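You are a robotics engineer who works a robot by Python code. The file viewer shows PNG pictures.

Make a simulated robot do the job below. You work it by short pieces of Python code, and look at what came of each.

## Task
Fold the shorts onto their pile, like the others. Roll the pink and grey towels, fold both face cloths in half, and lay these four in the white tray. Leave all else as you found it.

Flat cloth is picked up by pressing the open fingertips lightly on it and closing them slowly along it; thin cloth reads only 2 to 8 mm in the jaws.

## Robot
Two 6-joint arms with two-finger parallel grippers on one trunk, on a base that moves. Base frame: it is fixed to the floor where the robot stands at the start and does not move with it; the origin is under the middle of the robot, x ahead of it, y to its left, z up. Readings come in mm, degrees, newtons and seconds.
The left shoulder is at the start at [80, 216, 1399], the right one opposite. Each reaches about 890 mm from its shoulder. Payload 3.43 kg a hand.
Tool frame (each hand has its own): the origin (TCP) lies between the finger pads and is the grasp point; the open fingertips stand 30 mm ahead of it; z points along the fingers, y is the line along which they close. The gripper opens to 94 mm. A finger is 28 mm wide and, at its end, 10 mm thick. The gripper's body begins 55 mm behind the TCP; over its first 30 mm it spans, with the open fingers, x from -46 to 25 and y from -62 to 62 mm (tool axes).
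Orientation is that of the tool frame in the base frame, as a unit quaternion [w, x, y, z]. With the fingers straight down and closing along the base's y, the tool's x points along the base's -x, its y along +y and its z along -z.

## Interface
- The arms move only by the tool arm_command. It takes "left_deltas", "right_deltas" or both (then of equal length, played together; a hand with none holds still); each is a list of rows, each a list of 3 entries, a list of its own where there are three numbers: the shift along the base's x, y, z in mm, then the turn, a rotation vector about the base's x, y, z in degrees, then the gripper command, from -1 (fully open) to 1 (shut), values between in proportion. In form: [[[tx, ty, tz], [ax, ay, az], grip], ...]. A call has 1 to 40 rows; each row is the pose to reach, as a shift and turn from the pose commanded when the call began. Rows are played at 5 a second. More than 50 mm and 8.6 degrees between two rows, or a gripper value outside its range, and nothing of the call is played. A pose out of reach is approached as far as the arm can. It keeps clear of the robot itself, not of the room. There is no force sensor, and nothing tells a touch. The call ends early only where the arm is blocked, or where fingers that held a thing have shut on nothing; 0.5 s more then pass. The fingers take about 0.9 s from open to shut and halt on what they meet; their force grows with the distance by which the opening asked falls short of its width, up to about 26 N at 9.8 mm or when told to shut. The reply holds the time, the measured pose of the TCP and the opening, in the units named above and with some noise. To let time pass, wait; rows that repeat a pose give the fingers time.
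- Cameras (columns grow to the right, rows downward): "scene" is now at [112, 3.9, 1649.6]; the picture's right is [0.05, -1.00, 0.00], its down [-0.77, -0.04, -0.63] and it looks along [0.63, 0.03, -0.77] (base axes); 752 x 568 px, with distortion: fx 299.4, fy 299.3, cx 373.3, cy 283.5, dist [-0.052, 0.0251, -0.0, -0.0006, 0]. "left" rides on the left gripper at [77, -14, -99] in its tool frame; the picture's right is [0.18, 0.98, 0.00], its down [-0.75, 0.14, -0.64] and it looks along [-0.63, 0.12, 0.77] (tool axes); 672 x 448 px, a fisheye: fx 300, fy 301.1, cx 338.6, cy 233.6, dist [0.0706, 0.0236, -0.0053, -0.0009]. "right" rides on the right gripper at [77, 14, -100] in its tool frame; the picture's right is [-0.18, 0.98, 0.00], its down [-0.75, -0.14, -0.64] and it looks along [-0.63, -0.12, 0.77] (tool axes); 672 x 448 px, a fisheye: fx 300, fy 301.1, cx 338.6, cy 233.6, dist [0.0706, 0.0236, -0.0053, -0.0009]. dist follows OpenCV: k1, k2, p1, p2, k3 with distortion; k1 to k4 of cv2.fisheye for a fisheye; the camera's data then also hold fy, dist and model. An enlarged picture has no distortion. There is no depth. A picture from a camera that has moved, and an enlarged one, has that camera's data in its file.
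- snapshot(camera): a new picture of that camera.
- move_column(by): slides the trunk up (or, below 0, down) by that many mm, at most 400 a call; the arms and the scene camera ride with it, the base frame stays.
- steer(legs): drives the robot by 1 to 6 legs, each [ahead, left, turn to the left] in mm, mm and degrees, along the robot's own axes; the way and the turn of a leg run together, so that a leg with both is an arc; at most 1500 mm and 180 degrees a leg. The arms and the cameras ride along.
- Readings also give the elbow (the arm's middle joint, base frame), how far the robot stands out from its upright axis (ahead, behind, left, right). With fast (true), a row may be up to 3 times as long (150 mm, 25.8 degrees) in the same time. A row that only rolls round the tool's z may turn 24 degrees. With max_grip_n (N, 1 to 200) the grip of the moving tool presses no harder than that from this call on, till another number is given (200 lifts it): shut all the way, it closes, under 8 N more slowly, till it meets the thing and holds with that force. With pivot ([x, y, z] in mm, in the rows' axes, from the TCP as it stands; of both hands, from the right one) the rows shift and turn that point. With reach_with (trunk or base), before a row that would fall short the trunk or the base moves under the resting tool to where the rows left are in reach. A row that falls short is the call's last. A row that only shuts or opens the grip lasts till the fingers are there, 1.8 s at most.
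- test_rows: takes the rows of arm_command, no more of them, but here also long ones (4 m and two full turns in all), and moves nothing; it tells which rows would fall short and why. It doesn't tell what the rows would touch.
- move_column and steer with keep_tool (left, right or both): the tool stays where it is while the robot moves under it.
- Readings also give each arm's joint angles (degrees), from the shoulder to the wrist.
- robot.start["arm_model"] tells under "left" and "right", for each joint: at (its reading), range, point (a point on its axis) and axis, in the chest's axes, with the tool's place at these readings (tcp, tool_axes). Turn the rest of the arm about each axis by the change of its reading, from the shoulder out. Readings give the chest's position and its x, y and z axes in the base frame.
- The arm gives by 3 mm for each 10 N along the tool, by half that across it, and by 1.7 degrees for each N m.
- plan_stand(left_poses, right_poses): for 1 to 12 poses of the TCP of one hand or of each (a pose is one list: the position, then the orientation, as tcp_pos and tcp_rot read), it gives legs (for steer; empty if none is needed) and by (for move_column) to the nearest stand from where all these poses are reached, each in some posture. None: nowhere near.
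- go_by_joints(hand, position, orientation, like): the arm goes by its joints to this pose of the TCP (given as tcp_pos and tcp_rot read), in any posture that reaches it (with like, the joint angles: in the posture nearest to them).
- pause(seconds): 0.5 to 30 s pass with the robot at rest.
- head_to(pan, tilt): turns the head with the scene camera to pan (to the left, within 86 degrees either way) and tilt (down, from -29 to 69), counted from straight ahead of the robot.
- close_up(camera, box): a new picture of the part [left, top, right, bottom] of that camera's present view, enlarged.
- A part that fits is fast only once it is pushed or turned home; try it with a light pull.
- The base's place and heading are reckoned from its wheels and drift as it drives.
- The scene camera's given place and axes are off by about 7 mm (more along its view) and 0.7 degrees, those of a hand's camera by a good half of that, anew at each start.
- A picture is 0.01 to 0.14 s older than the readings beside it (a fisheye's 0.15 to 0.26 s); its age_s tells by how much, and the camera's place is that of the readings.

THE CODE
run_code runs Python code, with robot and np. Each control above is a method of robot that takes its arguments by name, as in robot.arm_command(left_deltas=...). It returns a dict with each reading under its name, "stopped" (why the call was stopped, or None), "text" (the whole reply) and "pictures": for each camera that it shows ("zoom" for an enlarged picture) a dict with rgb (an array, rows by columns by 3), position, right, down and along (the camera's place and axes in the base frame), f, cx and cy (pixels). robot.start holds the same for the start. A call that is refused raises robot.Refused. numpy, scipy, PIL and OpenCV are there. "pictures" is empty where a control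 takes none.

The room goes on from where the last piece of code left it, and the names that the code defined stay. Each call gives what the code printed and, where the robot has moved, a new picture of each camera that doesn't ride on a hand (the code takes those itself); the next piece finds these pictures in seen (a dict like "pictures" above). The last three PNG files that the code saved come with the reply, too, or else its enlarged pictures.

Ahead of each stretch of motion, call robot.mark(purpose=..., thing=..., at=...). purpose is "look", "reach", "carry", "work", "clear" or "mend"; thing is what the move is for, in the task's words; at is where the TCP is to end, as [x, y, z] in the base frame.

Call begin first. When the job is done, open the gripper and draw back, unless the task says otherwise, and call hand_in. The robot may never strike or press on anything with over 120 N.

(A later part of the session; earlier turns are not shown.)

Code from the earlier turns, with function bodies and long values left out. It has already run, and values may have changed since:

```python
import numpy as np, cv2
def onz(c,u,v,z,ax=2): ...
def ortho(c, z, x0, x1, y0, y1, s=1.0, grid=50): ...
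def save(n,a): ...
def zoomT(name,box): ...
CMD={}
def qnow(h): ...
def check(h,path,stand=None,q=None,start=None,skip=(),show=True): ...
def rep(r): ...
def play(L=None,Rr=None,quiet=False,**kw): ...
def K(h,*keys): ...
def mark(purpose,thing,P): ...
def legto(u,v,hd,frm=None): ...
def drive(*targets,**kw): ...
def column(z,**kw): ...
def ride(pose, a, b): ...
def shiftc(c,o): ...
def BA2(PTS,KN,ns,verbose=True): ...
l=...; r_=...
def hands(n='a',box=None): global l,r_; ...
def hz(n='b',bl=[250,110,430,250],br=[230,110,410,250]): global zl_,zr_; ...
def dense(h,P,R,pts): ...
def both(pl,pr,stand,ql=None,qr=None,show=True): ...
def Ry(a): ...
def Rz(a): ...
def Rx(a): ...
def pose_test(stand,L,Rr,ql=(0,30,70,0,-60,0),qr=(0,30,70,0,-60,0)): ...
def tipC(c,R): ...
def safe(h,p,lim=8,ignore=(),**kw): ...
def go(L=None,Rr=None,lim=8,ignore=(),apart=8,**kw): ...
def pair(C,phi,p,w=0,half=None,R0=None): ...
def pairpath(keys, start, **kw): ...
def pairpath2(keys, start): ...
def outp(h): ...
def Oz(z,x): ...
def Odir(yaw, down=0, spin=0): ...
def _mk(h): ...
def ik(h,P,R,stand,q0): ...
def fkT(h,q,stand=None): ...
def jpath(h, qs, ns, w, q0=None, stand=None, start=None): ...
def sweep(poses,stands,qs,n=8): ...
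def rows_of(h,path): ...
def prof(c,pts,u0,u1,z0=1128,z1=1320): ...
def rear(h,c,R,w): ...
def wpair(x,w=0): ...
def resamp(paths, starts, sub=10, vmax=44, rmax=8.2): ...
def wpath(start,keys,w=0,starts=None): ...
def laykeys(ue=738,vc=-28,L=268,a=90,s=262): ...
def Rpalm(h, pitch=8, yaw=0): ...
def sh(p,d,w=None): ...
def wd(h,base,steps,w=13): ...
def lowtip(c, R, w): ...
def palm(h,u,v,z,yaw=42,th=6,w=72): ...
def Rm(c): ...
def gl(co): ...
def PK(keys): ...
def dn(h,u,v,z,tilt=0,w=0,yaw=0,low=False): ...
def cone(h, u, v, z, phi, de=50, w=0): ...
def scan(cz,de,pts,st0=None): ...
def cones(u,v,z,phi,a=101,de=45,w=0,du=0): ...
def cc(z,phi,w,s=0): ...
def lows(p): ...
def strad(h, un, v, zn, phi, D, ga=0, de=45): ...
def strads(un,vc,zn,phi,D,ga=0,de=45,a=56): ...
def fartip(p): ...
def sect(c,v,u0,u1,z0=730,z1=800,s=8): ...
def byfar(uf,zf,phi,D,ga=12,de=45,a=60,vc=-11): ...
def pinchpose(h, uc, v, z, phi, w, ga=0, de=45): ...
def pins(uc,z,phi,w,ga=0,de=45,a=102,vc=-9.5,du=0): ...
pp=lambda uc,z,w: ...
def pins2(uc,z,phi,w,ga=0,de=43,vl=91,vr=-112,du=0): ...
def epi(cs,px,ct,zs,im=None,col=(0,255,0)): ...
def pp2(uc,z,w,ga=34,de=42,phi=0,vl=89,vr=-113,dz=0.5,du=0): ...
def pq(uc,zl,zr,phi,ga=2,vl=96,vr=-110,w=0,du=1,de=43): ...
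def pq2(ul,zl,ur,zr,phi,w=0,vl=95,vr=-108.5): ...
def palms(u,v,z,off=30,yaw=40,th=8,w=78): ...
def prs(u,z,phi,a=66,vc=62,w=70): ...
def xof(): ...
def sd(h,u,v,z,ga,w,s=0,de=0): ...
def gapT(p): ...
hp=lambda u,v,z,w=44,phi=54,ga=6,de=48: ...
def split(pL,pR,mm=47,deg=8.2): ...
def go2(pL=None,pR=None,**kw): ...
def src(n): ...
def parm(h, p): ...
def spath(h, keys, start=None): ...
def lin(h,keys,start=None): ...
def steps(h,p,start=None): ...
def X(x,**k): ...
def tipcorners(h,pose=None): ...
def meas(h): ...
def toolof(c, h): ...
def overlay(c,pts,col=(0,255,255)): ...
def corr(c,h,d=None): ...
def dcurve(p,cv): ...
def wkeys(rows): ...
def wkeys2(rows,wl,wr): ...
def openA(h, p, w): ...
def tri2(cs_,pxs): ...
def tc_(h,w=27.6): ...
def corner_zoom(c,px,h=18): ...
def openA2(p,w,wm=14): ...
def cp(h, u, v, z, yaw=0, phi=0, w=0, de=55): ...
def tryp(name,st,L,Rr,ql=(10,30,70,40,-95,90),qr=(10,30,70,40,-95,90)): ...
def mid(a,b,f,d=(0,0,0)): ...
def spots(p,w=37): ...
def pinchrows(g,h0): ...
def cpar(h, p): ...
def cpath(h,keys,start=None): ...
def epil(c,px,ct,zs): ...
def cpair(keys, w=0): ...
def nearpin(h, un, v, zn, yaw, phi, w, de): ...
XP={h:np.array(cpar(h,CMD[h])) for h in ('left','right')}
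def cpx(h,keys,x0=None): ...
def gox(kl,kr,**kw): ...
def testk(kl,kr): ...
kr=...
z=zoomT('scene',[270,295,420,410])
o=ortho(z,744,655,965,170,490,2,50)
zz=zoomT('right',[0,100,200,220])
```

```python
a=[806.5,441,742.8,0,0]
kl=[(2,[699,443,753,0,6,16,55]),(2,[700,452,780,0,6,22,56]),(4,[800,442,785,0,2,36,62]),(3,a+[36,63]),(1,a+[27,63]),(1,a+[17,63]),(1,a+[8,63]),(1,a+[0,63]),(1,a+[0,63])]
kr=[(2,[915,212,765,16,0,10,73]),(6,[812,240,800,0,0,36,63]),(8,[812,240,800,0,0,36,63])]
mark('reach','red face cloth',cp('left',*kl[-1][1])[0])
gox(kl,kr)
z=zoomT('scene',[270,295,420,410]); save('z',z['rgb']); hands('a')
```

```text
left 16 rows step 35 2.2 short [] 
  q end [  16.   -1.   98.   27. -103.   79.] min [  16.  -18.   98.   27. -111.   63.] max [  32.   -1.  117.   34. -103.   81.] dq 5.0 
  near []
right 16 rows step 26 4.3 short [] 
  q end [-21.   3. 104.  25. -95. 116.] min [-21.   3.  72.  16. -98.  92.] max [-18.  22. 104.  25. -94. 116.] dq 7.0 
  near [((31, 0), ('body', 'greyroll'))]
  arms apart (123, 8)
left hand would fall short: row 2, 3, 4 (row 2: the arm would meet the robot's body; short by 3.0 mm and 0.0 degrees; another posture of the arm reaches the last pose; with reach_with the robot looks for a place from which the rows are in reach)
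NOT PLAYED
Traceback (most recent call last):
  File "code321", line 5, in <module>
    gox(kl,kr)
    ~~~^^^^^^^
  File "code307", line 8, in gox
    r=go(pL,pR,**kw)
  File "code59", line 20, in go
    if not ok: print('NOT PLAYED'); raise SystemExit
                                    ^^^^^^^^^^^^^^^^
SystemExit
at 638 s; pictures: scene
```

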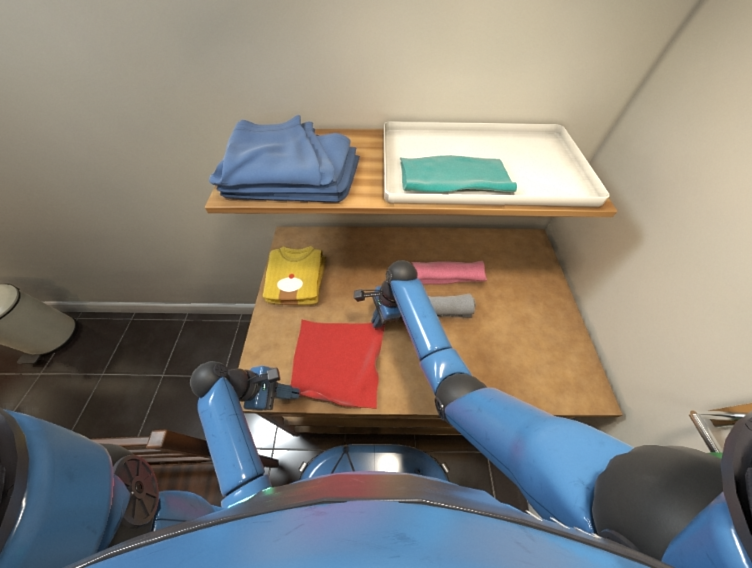

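```python
kl=[(2,[703,443,753,0,4,16,55]),(2,[709,455,778,0,3,22,55]),(4,[800,442,785,0,2,36,62]),(3,a+[36,63]),(1,a+[27,63]),(1,a+[17,63]),(1,a+[8,63]),(1,a+[0,63])]
kr=[(2,[915,212,765,16,0,10,73]),(6,[812,240,800,0,0,36,63])]
mark('reach','red face cloth',cp('left',*kl[-1][1])[0])
gox(kl,kr)
z=zoomT('scene',[270,295,420,410]); save('z',z['rgb']); hands('a')
```

```text
left 15 rows step 30 2.4 short [] 
  q end [  16.   -1.   98.   27. -103.   79.] min [  16.  -17.   98.   27. -113.   65.] max [  31.   -1.  114.   34. -103.   81.] dq 5.0 
  near []
right 8 rows step 27 4.4 short [] 
  q end [-21.   3. 104.  25. -95. 116.] min [-21.   3.  72.  16. -99.  92.] max [-18.  22. 104.  25. -94. 116.] dq 6.0 
  near [((31, 0), ('body', 'greyroll'))]
  arms apart (123, 8)
left [806.8 443.5 776.1] err [ 0.3 -0.2  1.6] rot 0.4 w 9.0 q [  16.   -1.   98.   27. -103.   79.]
right [811.7 237.2 831.5] err [-0.3 -0.1 -0.2] rot 0.3 w 35.6 q [-22.   2. 104.  25. -96. 116.]
stand [ 390.5  225.4   -0.1 1319.5] t 642.7 stopped None
at 643 s; pictures: scene, z.png, a.png
```

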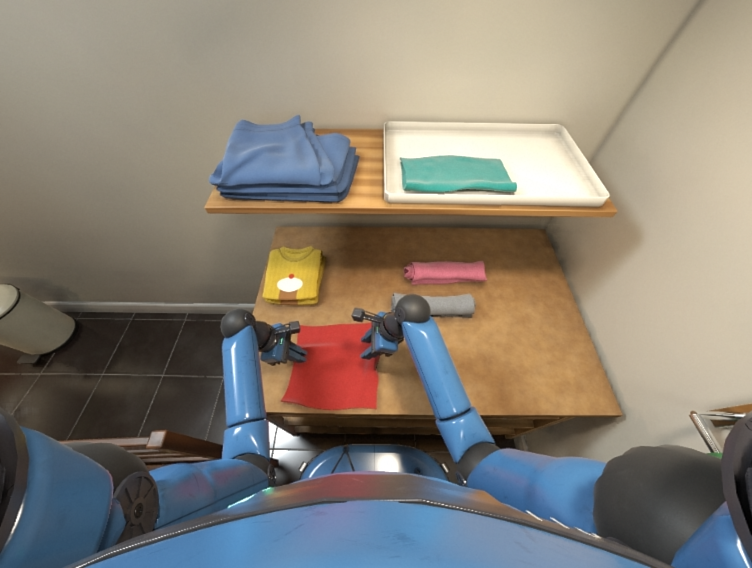

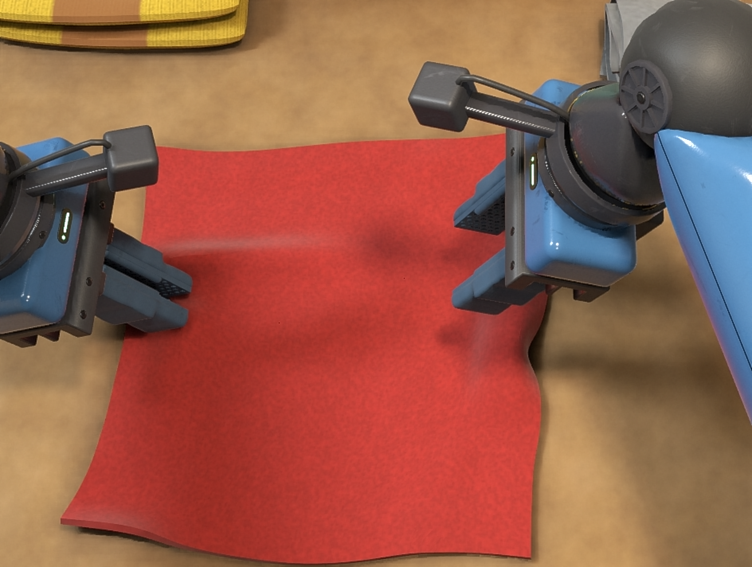

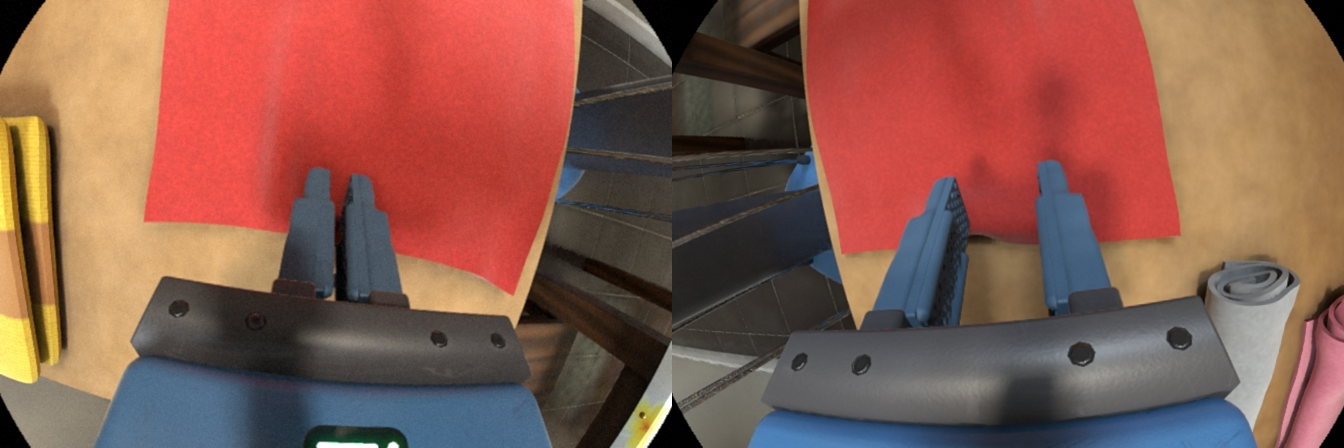

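```python
r=robot.snapshot(camera='left'); print({k:v for k,v in r.items() if 'open' in k or 'grip' in k or k=='time'})
hz('b',[240,120,440,320],[230,130,430,330])
z=zoomT('scene',[270,295,420,410]); o=ortho(z,744,655,965,170,490,2,50); save('o',o)
```

```text
{}
at 643 s; pictures: b.png, o.png
```

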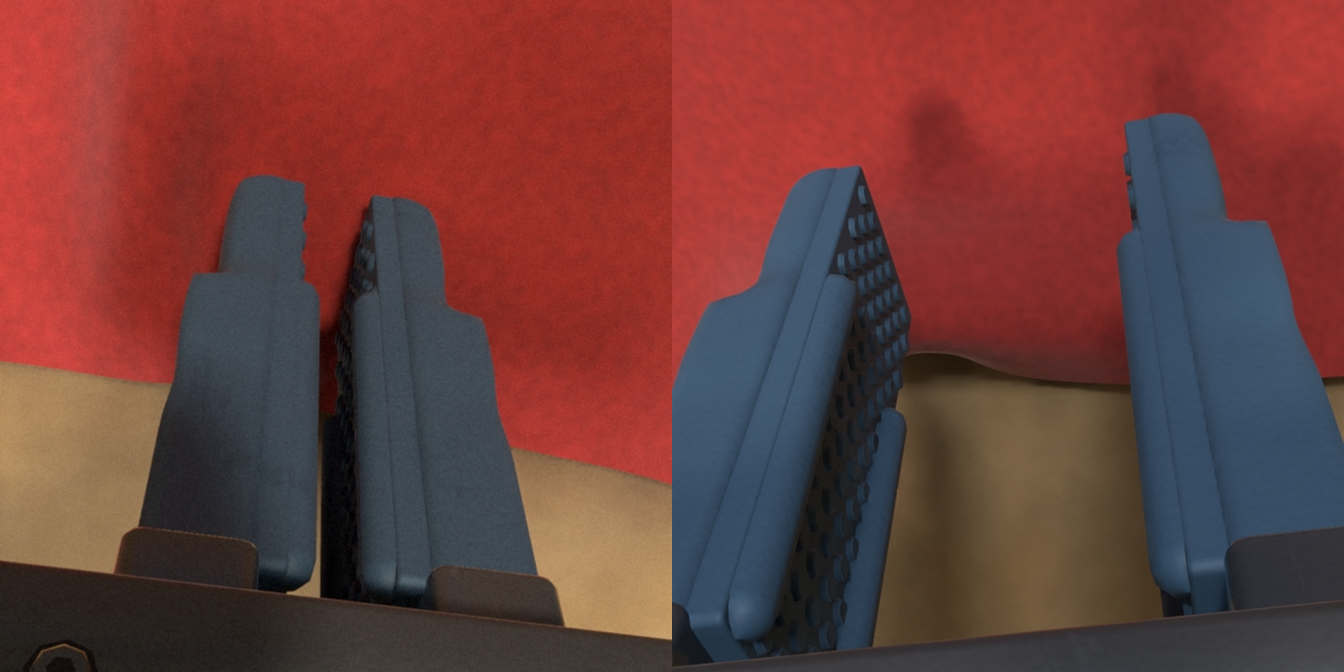

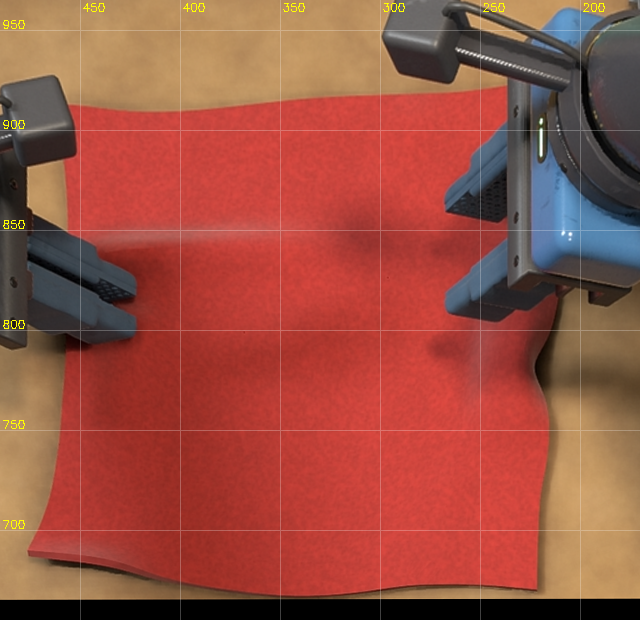

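```python
kl=[(2,[806.5,446,750,0,0,0,63]),(3,[806.5,474,754,0,0,0,62])]
mark('work','red face cloth',cp('left',*kl[-1][1])[0])
gox(kl,None)
hz('b',[240,120,440,320],[230,130,430,330])
z=zoomT('scene',[260,295,420,415]); o=ortho(z,744,655,965,190,520,2,50); save('o',o)
```

```text
left 5 rows step 13 0.5 short [] 
  q end [  22.    1.   98.   27. -107.   75.] min [  16.   -1.   98.   27. -107.   75.] max [  22.    1.   99.   27. -104.   79.] dq 2.0 
  near []
  arms apart (128, 0)
left [806.7 477.4 785.4] err [ 0.2  0.1 -0.3] rot 0.3 w 8.7 q [  22.    1.   98.   27. -107.   74.]
right [811.9 237.4 831.2] err [-0.1  0.1 -0.5] rot 0.3 w 35.6 q [-22.   2. 104.  25. -96. 116.]
stand [ 390.9  225.9   -0.1 1319.5] t 644.2 stopped None
at 644 s; pictures: scene, b.png, o.png
```

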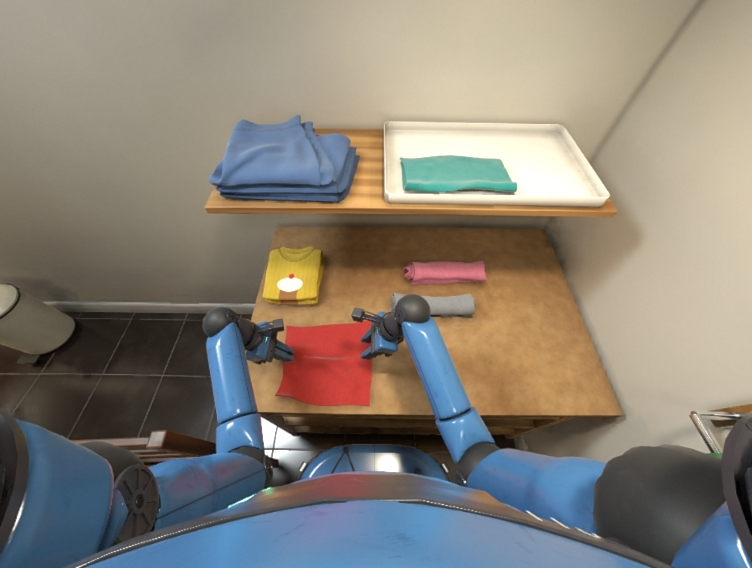

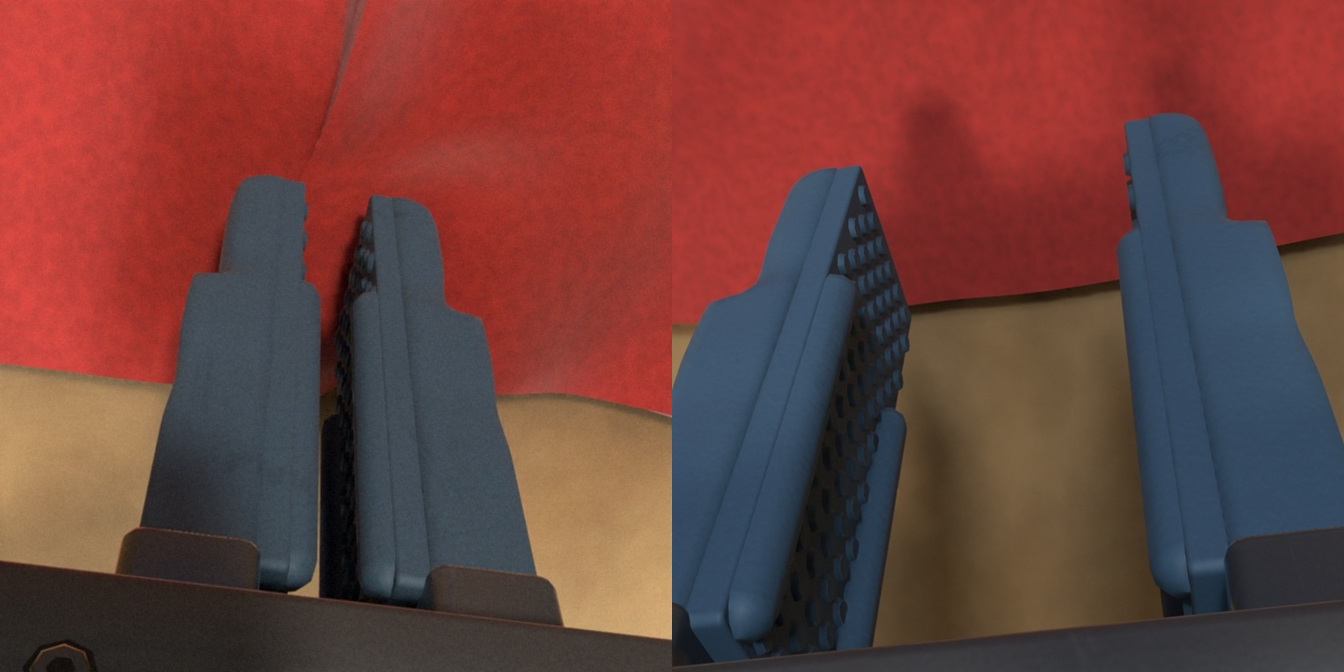

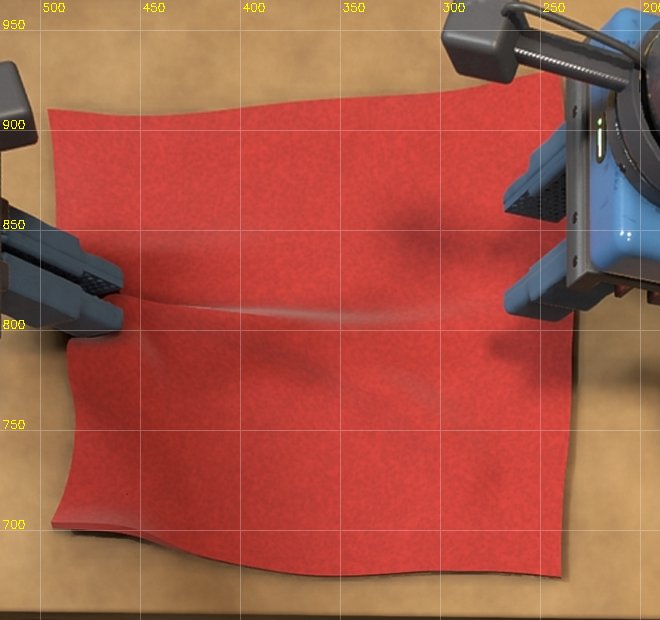

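```python
hands('a')
zz=zoomT('right',[140,130,560,290]); save('c',zz['rgb'])
print(onz(z,0,0,744))
zq=zoomT('scene',[262,335,322,375]); save('d',zq['rgb'])
```

```text
[1021.1  604.6  744. ]
at 644 s; pictures: a.png, c.png, d.png
```

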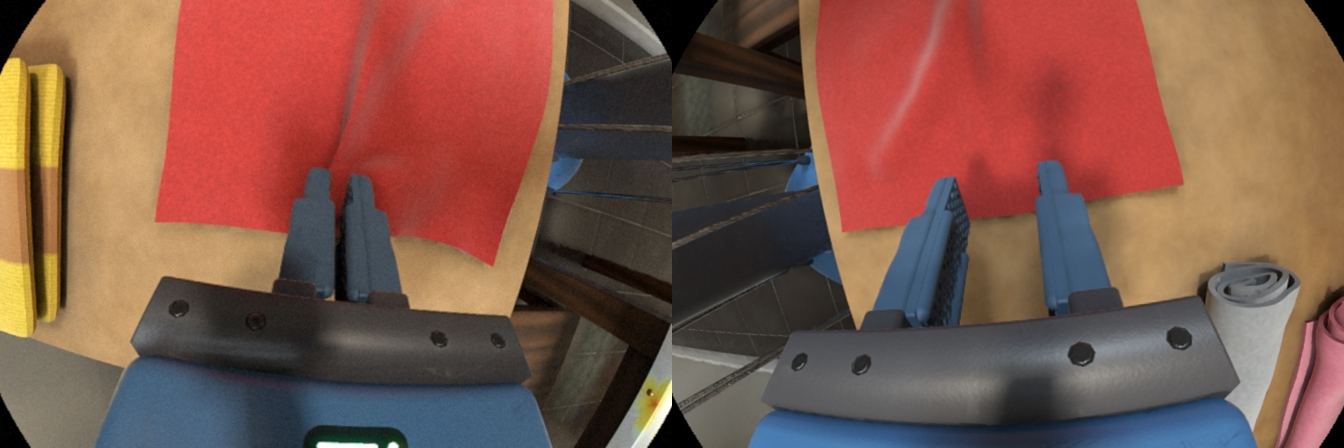

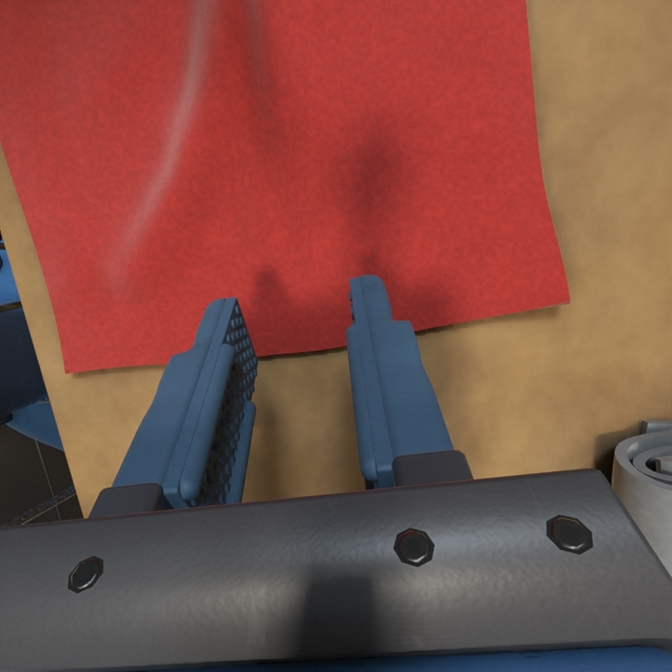

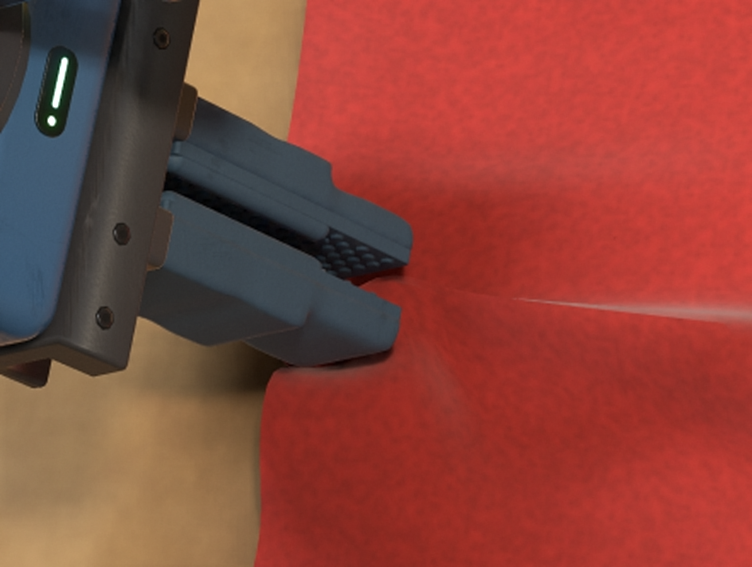

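```python
A=onz(zz,65,373,744); B=onz(zz,569,302,744); M=onz(zz,300,352,744); print(A,B,M,np.linalg.norm(A-B))
um=(A[0]+B[0])/2+5; vm=M[1]+16
a=[um,vm,742.8,1.5,0]; print(a)
kr=[(3,a+[42,63]),(1,a+[32,63]),(1,a+[21,63]),(1,a+[10,63]),(1,a+[0,63]),(1,a+[0,63])]
mark('reach','red face cloth',cp('right',*kr[-1][1])[0])
gox(None,kr)
hz('b',[240,120,440,320],[230,130,430,330])
```

```text
[676.2 237.7 744. ] [928.8 237.3 744. ] [802.1 231.5 744. ] 252.62528266048898
[np.float64(807.4713665757989), np.float64(247.5076231633), 742.8, 1.5, 0]
right 8 rows step 30 0.8 short [] 
  q end [-23.   2.  95.  25. -86. 112.] min [-23.   2.  95.  25. -91. 112.] max [-22.   2.  99.  25. -86. 114.] dq 3.0 
  near []
  arms apart (146, 7)
left [806.3 476.9 785.8] err [-0.2 -0.3  0.1] rot 0.3 w 8.7 q [  22.    1.   98.   27. -107.   74.]
right [807.  244.7 776.1] err [-0.5 -0.1  1.6] rot 0.2 w 4.3 q [-23.   2.  95.  25. -86. 112.]
stand [ 390.   225.6   -0.1 1319.5] t 647.8 stopped None
at 648 s; pictures: scene, b.png
```

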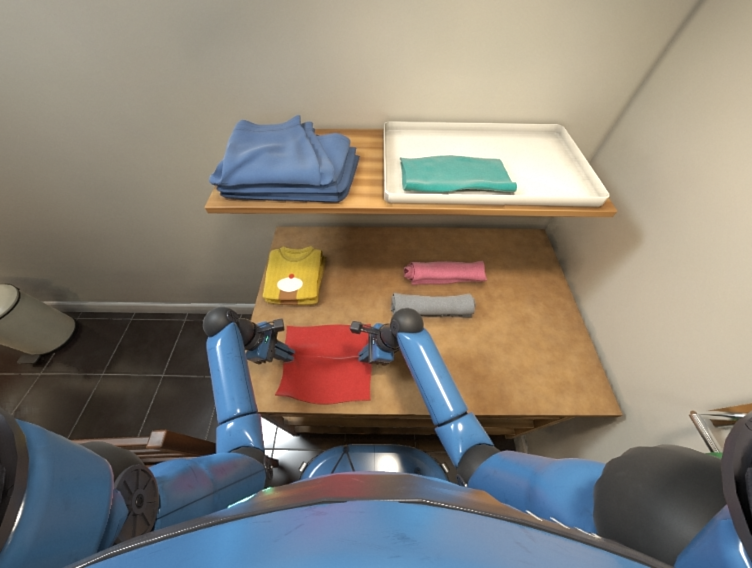

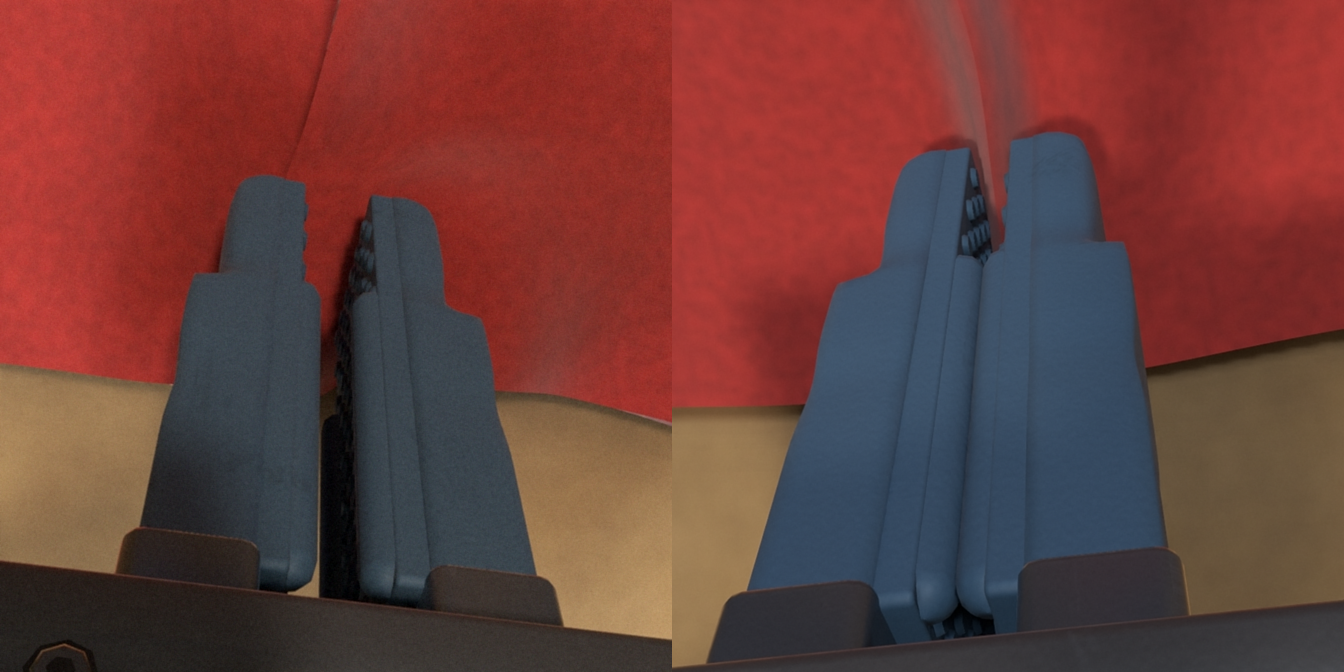

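```python
kl=[(2,[807,473,775,0,2,0,62]),(5,[830,465,900,0,22,0,56])]
kr=[(2,[807.5,248,772,1,2,0,62]),(5,[830,241,900,0,22,0,56])]
mark('work','red face cloth',cp('left',*kl[-1][1])[0])
gox(kl,kr)
z=zoomT('scene',[255,280,415,400]); save('z',z['rgb']); hands('a')
```

```text
left 7 rows step 32 6.1 short [] 
  q end [  27.   -2.  122.   44. -112.   76.] min [  22.   -2.   99.   28. -112.   75.] max [  27.    0.  122.   44. -108.   76.] dq 5.0 
  near []
right 7 rows step 31 6.0 short [] 
  q end [-21.  -4. 124.  24. -88. 111.] min [-23.  -4.  97.  24. -90. 111.] max [-21.   1. 124.  25. -88. 114.] dq 5.0 
  near []
  arms apart (146, 0)
left [818.5 471.6 929. ] err [0.2 0.1 0.1] rot 0.2 w 8.7 q [  27.   -2.  122.   43. -112.   76.]
right [817.9 234.3 928.1] err [-0.5 -0.2 -0.8] rot 0.2 w 4.0 q [-21.  -4. 124.  24. -88. 111.]
stand [ 390.6  225.7   -0.1 1319.5] t 650.2 stopped None
at 652 s; pictures: scene, z.png, a.png
```

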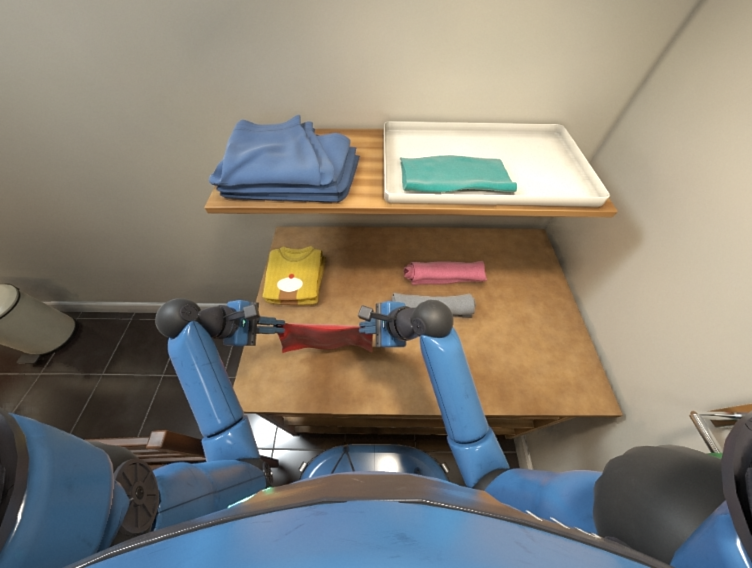

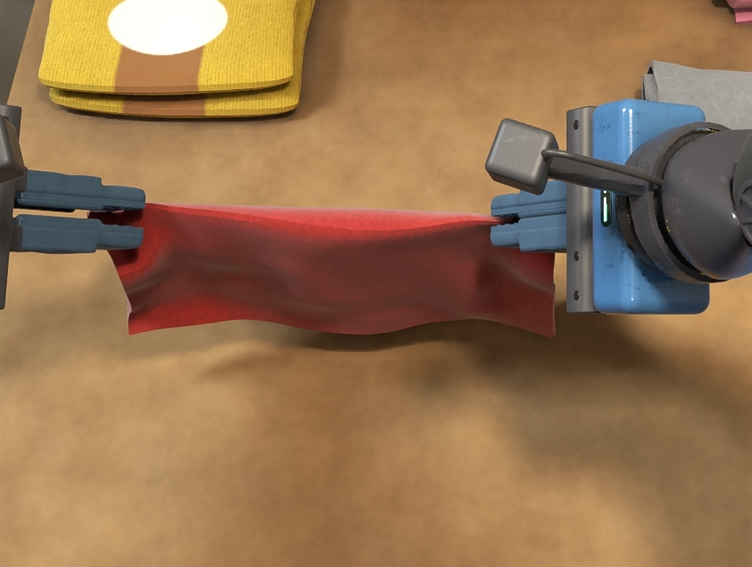

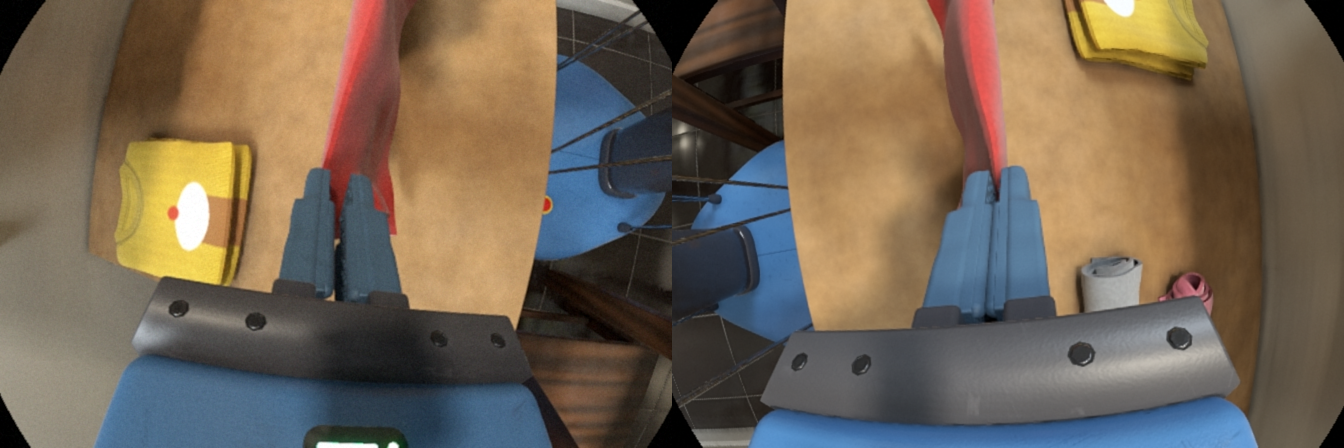

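```python
def pk(keys,w=0):
    kl=[(k[0],[k[1],k[2]+k[3],k[4],0,k[5],k[7] if len(k)>7 else w,k[6]]) for k in keys]
    kr=[(k[0],[k[1],k[2]-k[3],k[4],0,k[5],k[7] if len(k)>7 else w,k[6]]) for k in keys]
    return kl,kr
kl,kr=pk([(4,885,290,112,985,41,52),(4,940,216,112,1100,53,50)])
mark('carry','red face cloth',np.array([1190,145,1160]))
gox(kl,kr)
drive((397,43,0))
for h in XP: XP[h]=np.array(cpar(h,CMD[h]))
print(XP)
z=zoomT('scene',[290,150,470,290]); save('z',z['rgb'])
```

```text
left 8 rows step 39 5.6 short [] 
  q end [  5.  12. 134.  44. -94.  89.] min [   5.   -2.  124.   44. -108.   76.] max [ 26.  12. 134.  49. -94.  89.] dq 4.0 
  near []
right 8 rows step 39 5.6 short [] 
  q end [  8.  12. 133.  47. -95.  88.] min [-18.  -5. 127.  26. -95.  88.] max [  8.  12. 134.  47. -85. 106.] dq 5.0 
  near []
  arms apart (181, 0)
STOPPED clock: 653.5
left_tcp_pos: [793.4, 525.4, 970.3]
left_tcp_rot: [0.002, -0.614, 0.676, -0.407]
left_gripper_width: 0.0
left_joint angles: [23.2, -1.9, 0.0, 126.8, 48.1, -103.9, 76.7]
left_elbow: [444.0, 500.0, 956.0]
right_tcp_pos: [818.0, 286.8, 969.0]
right_tcp_rot: [-0.04, 0.541, 0.737, 0.404]
right_gripper_width: 4.0
right_joint angles: [-13.6, -4.5, 0.0, 129.3, 28.5, -85.1, 100.0]
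right_elbow: [474.0, 62.0, 956.0]
left joints allow a turn about the tool's z of: [240.0, -90.0]
right joints allow a turn about the tool's z of: [70.0, -270.0]
trunk travel left (down, up): [-651.0, 189.0]
robot x, y, heading: [367.7, 266.0, 5.9]
stands out: [480.0, 410.0, 400.0, 350.0]
chest position: [365.0, 265.7, 1319.5]
chest axes: [[0.9947, 0.1025, -0.0001], [-0.1025, 0.9947, -0.0004], [0.0001, 0.0004, 1.0]]
head pan, tilt: [0.1, 56.0]
stopped in row 3 (left hand): the held thing left the tool; the commanded pose is now the measured one
left [844.  439.6 970.3] err [ -71.8  101.8 -147.9] rot 19.7 w 0.0 q [  23.   -2.  127.   48. -104.   77.]
right [843.5 199.7 969. ] err [ -72.3  105.5 -149.2] rot 19.8 w 4.0 q [-14.  -4. 129.  28. -85. 100.]
stand [ 390.8  226.1   -0.1 1319.5] t 653.5 stopped stopped in row 3 (left hand): the held thing left the tool; the commanded pose is now the measured one
left [848.9 259.6 970.1] err [0. 0. 0.] rot 0.0 w 0.0 q [  23.   -2.  127.   48. -104.   77.]
right [848.9  19.5 969.1] err [0. 0. 0.] rot 0.0 w 4.0 q [-14.  -4. 129.  28. -85. 100.]
stand [ 395.9   45.8    0.  1319.5] t 655.9 stopped None
{'left': array([865.9, 251.6, 944.4,  -0.1,  33.5,   0. ,  53.5]), 'right': array([865.9,  27.4, 943.4,   0.1,  33.5,   0. ,  53.5])}
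at 657 s; pictures: scene, z.png
```

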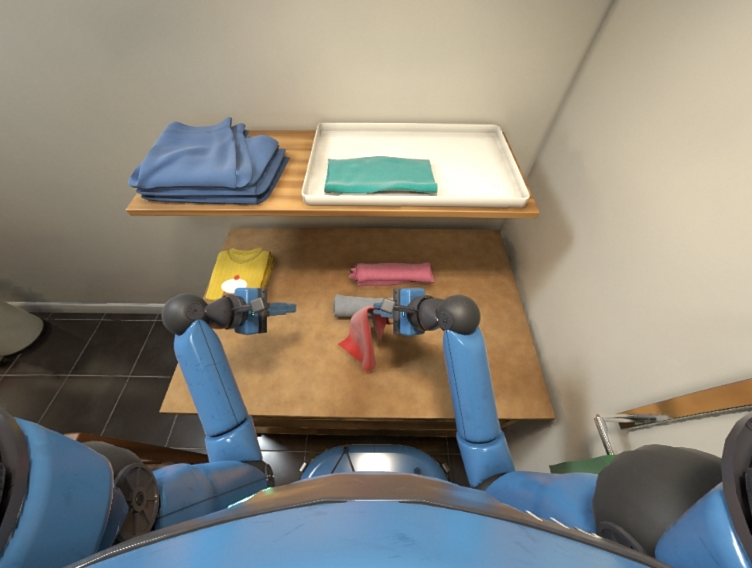

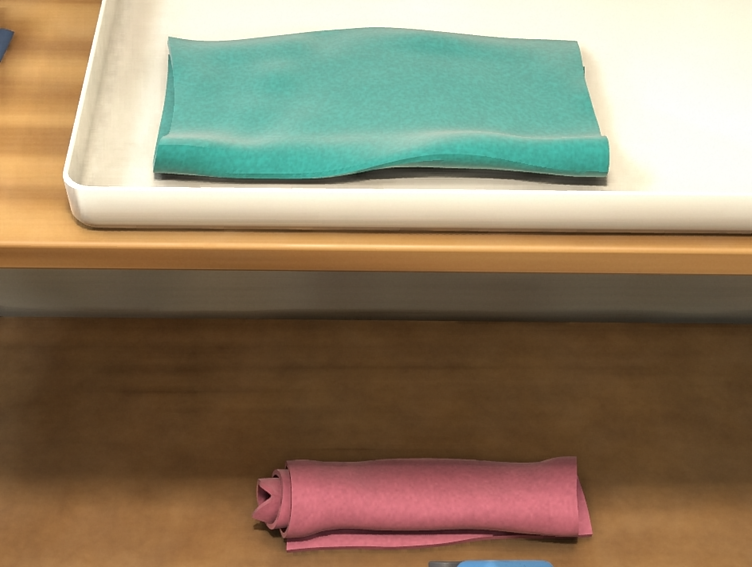

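```python
z=zoomT('scene',[315,285,425,385]); save('z',z['rgb']); hands('a')
```

```text
at 659 s; pictures: z.png, a.png
```

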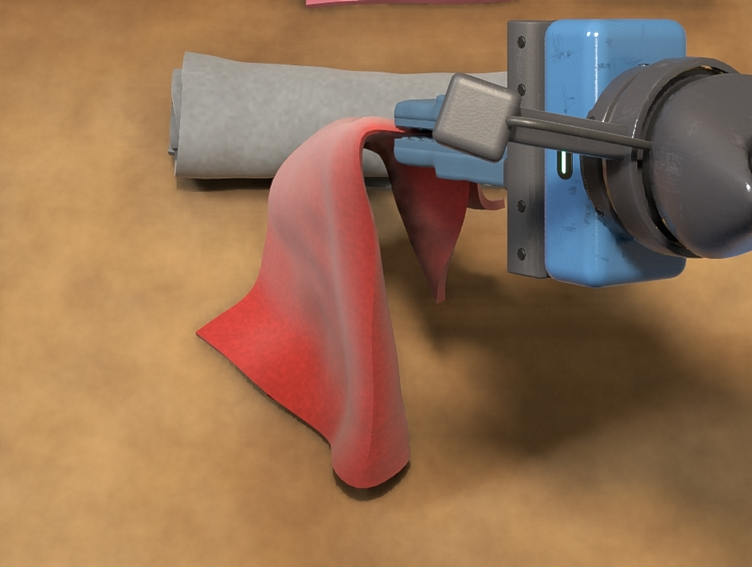

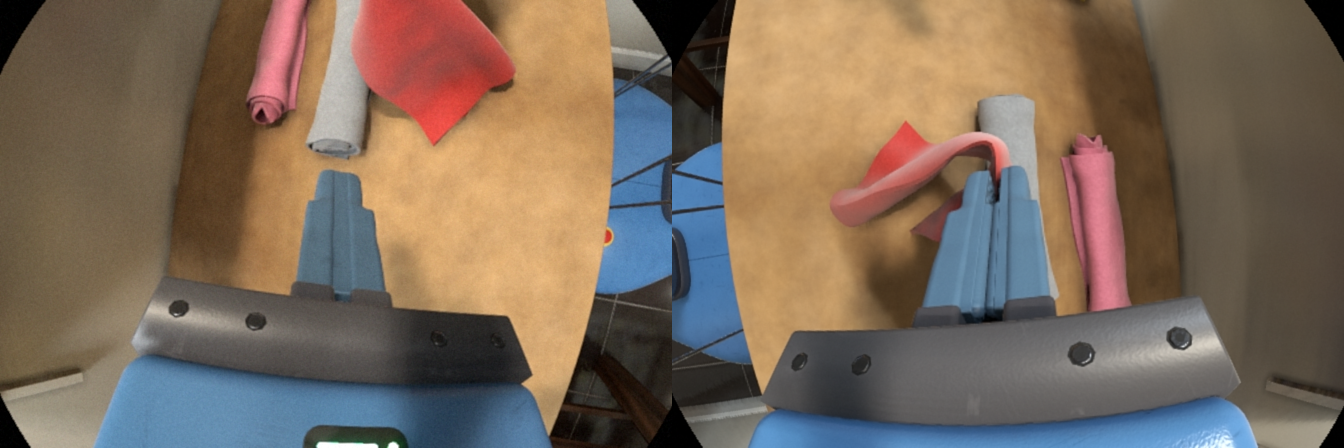

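```python
kr=[(3,[840,-30,890,0,32,0,56]),(3,[795,-105,820,0,30,0,59]),(3,[765,-160,758,0,26,0,61])]
kl=[(4,[830,210,890,0,22,30,56]),(5,[780,150,840,0,12,42,60])]
testk(kl,kr)
```

```text
left 9 rows step 19 3.2 short [] 
  q end [ -1. -13. 125.  30. -98.  96.] min [  -1.  -13.  125.   30. -104.   78.] max [ 21.  -3. 126.  46. -98.  96.] dq 3.0 
  near []
right 9 rows step 39 1.7 short [] 
  q end [ 25. -22. 115.  37. -84.  57.] min [-11. -22. 115.  30. -84.  57.] max [ 25.  -7. 129.  38. -81.  97.] dq 7.0 
  near [((42, 8), ('body', 'table'))]
right hand would fall short: row 9 (row 9: the arm would meet the robot's body; short by 10.0 mm and 1.0 degrees; the last pose is in reach with the trunk moved by 50.0 mm; with reach_with the robot looks for a place from which the rows are in reach)
at 659 s; pictures: scene
```

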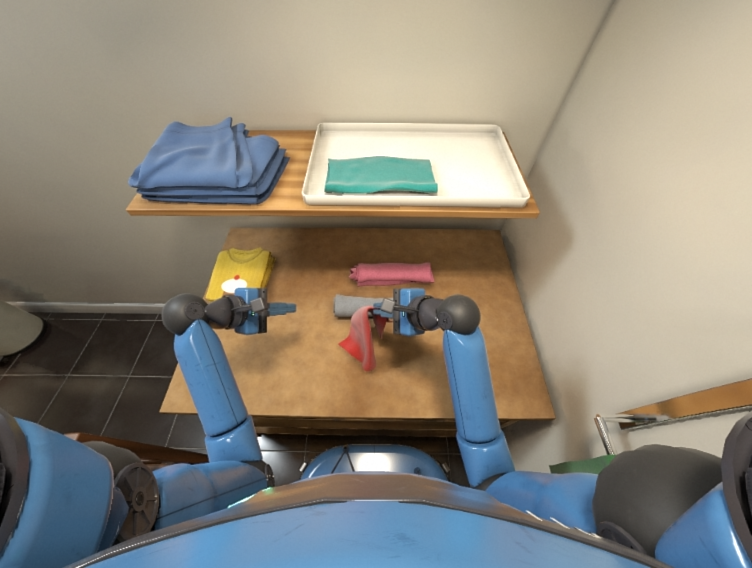

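```python
kr=[(3,[868,-65,908,0,32,0,56]),(3,[868,-150,872,0,30,0,57]),(2,[825,-160,815,0,26,0,58]),(3,[772,-162,758,0,19,0,58])]
kl=[(5,[835,215,895,0,22,30,56]),(6,[790,160,850,0,12,42,59])]
mark('mend','red face cloth',cp('right',*kr[-1][1])[0])
gox(kl,kr)
z=zoomT('scene',[320,295,480,410]); save('z',z['rgb']); hands('a')
```

```text
left 11 rows step 14 2.6 short [] 
  q end [   2.  -11.  125.   32. -101.   95.] min [   2.  -11.  125.   32. -104.   78.] max [  22.   -3.  126.   46. -101.   95.] dq 2.0 
  near []
right 11 rows step 39 2.5 short [] 
  q end [ 25. -16. 111.  37. -92.  62.] min [ -8. -16. 111.  31. -95.  62.] max [ 25.  -6. 129.  41. -86.  95.] dq 6.0 
  near []
  arms apart (207, 0)
left [783.9 164.4 881.3] err [ 0.4 -0.5  0.5] rot 0.2 w 43.1 q [   2.  -11.  125.   32. -101.   95.]
right [ 761.9 -168.1  787.6] err [ 0.1 -0.6 -0.1] rot 0.4 w 4.0 q [ 25. -16. 111.  37. -92.  62.]
stand [ 395.9   46.2    0.  1319.5] t 662.3 stopped None
at 663 s; pictures: scene, z.png, a.png
```

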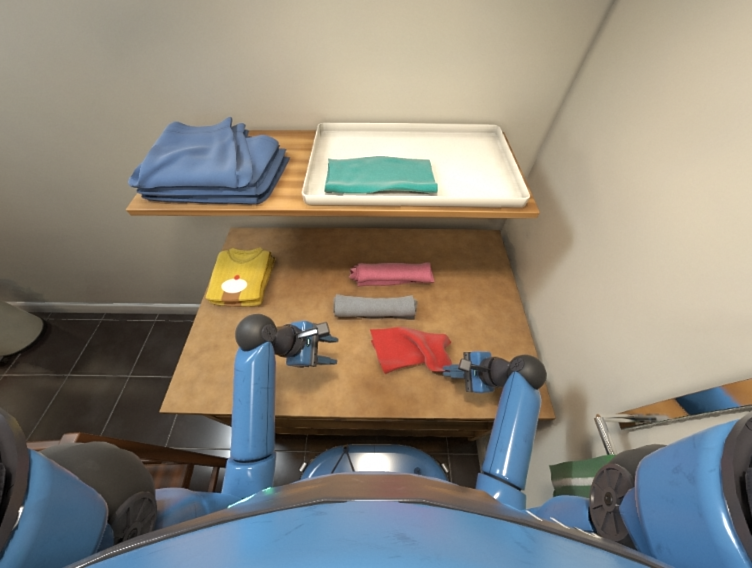

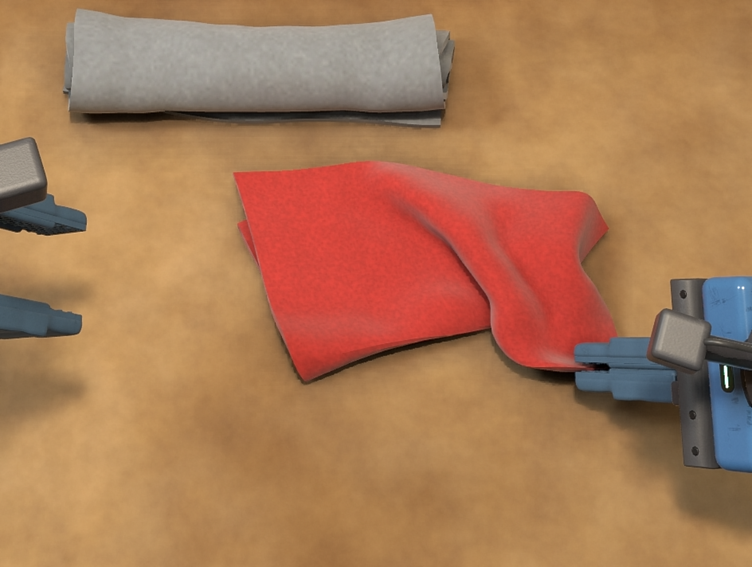

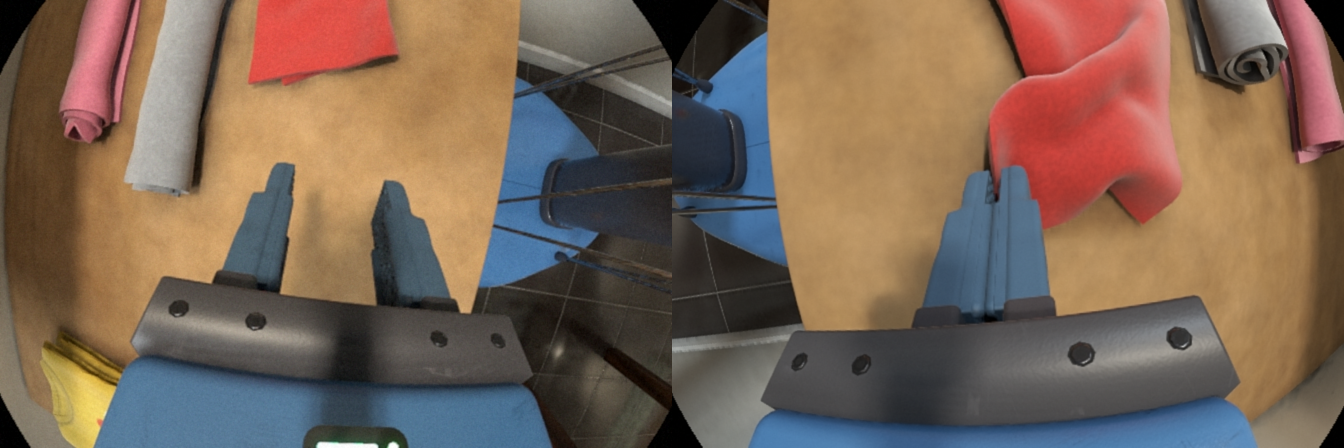

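```python
zz=zoomT('left',[235,10,415,110]); cz=corr(zz,'left'); save('c',zz['rgb'])
o=ortho(z,747,720,950,-200,90,2.4,50); save('o',o)
print(onz(z,234,172,748),onz(z,237,222,744),onz(z,306,381,746),onz(z,380,352,748),onz(z,488,327,748))
```

```text
[902.   61.1 748. ] [869.  59. 744.] [766.8  17.1 746. ] [783.8 -27.6 748. ] [799.3 -94.  748. ]
at 663 s; pictures: c.png, o.png
```

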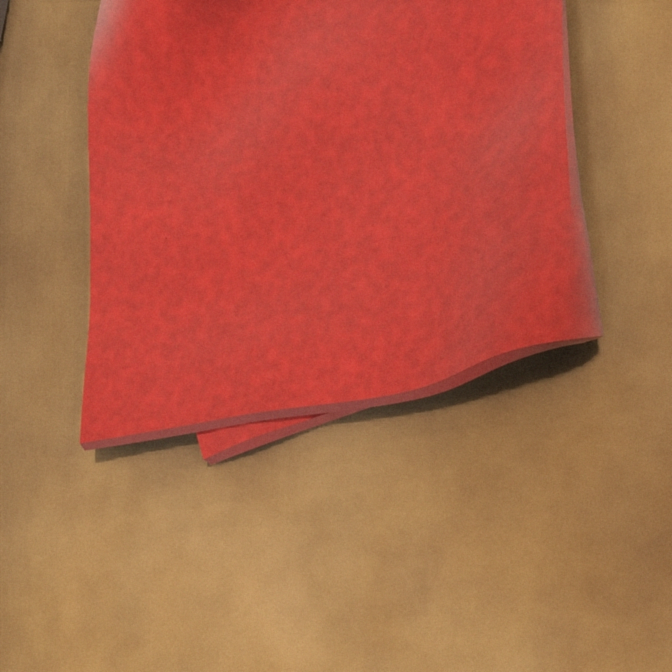

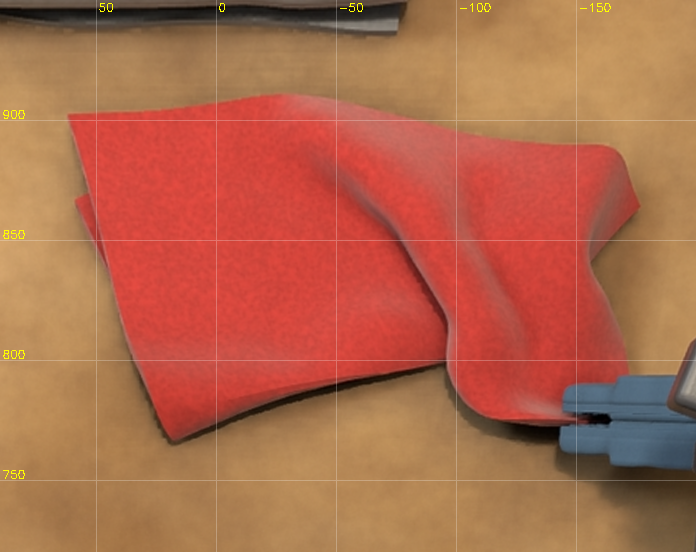

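```python
kl=[(5,[795,15,815,10,6,36,61]),(3,[792,-32,780,15,4,34,62])]
mark('reach','red face cloth',cp('left',792,-36,745,15,4,34,62)[0])
gox(kl,None)
hands('a'); hz('b',[230,100,450,320],[230,20,450,240]); z=zoomT('scene',[360,320,460,395]); save('z',z['rgb'])
```

```text
left 8 rows step 37 2.7 short [] 
  q end [-36.  -2. 105.  15. -79. 140.] min [-36. -11. 105.  15. -97. 103.] max [ -6.  -2. 124.  29. -79. 140.] dq 8.0 
  near []
  arms apart (78, 7)
left [788.9 -30.5 811.7] err [-0.1 -1.1  0.1] rot 0.5 w 35.0 q [-36.  -2. 105.  14. -78. 140.]
right [ 761.9 -168.2  787.5] err [ 0.1 -0.7 -0.2] rot 0.4 w 4.0 q [ 25. -16. 111.  37. -92.  62.]
stand [ 396.    46.     0.  1319.5] t 665.0 stopped None
at 665 s; pictures: scene, a.png, b.png, z.png
```

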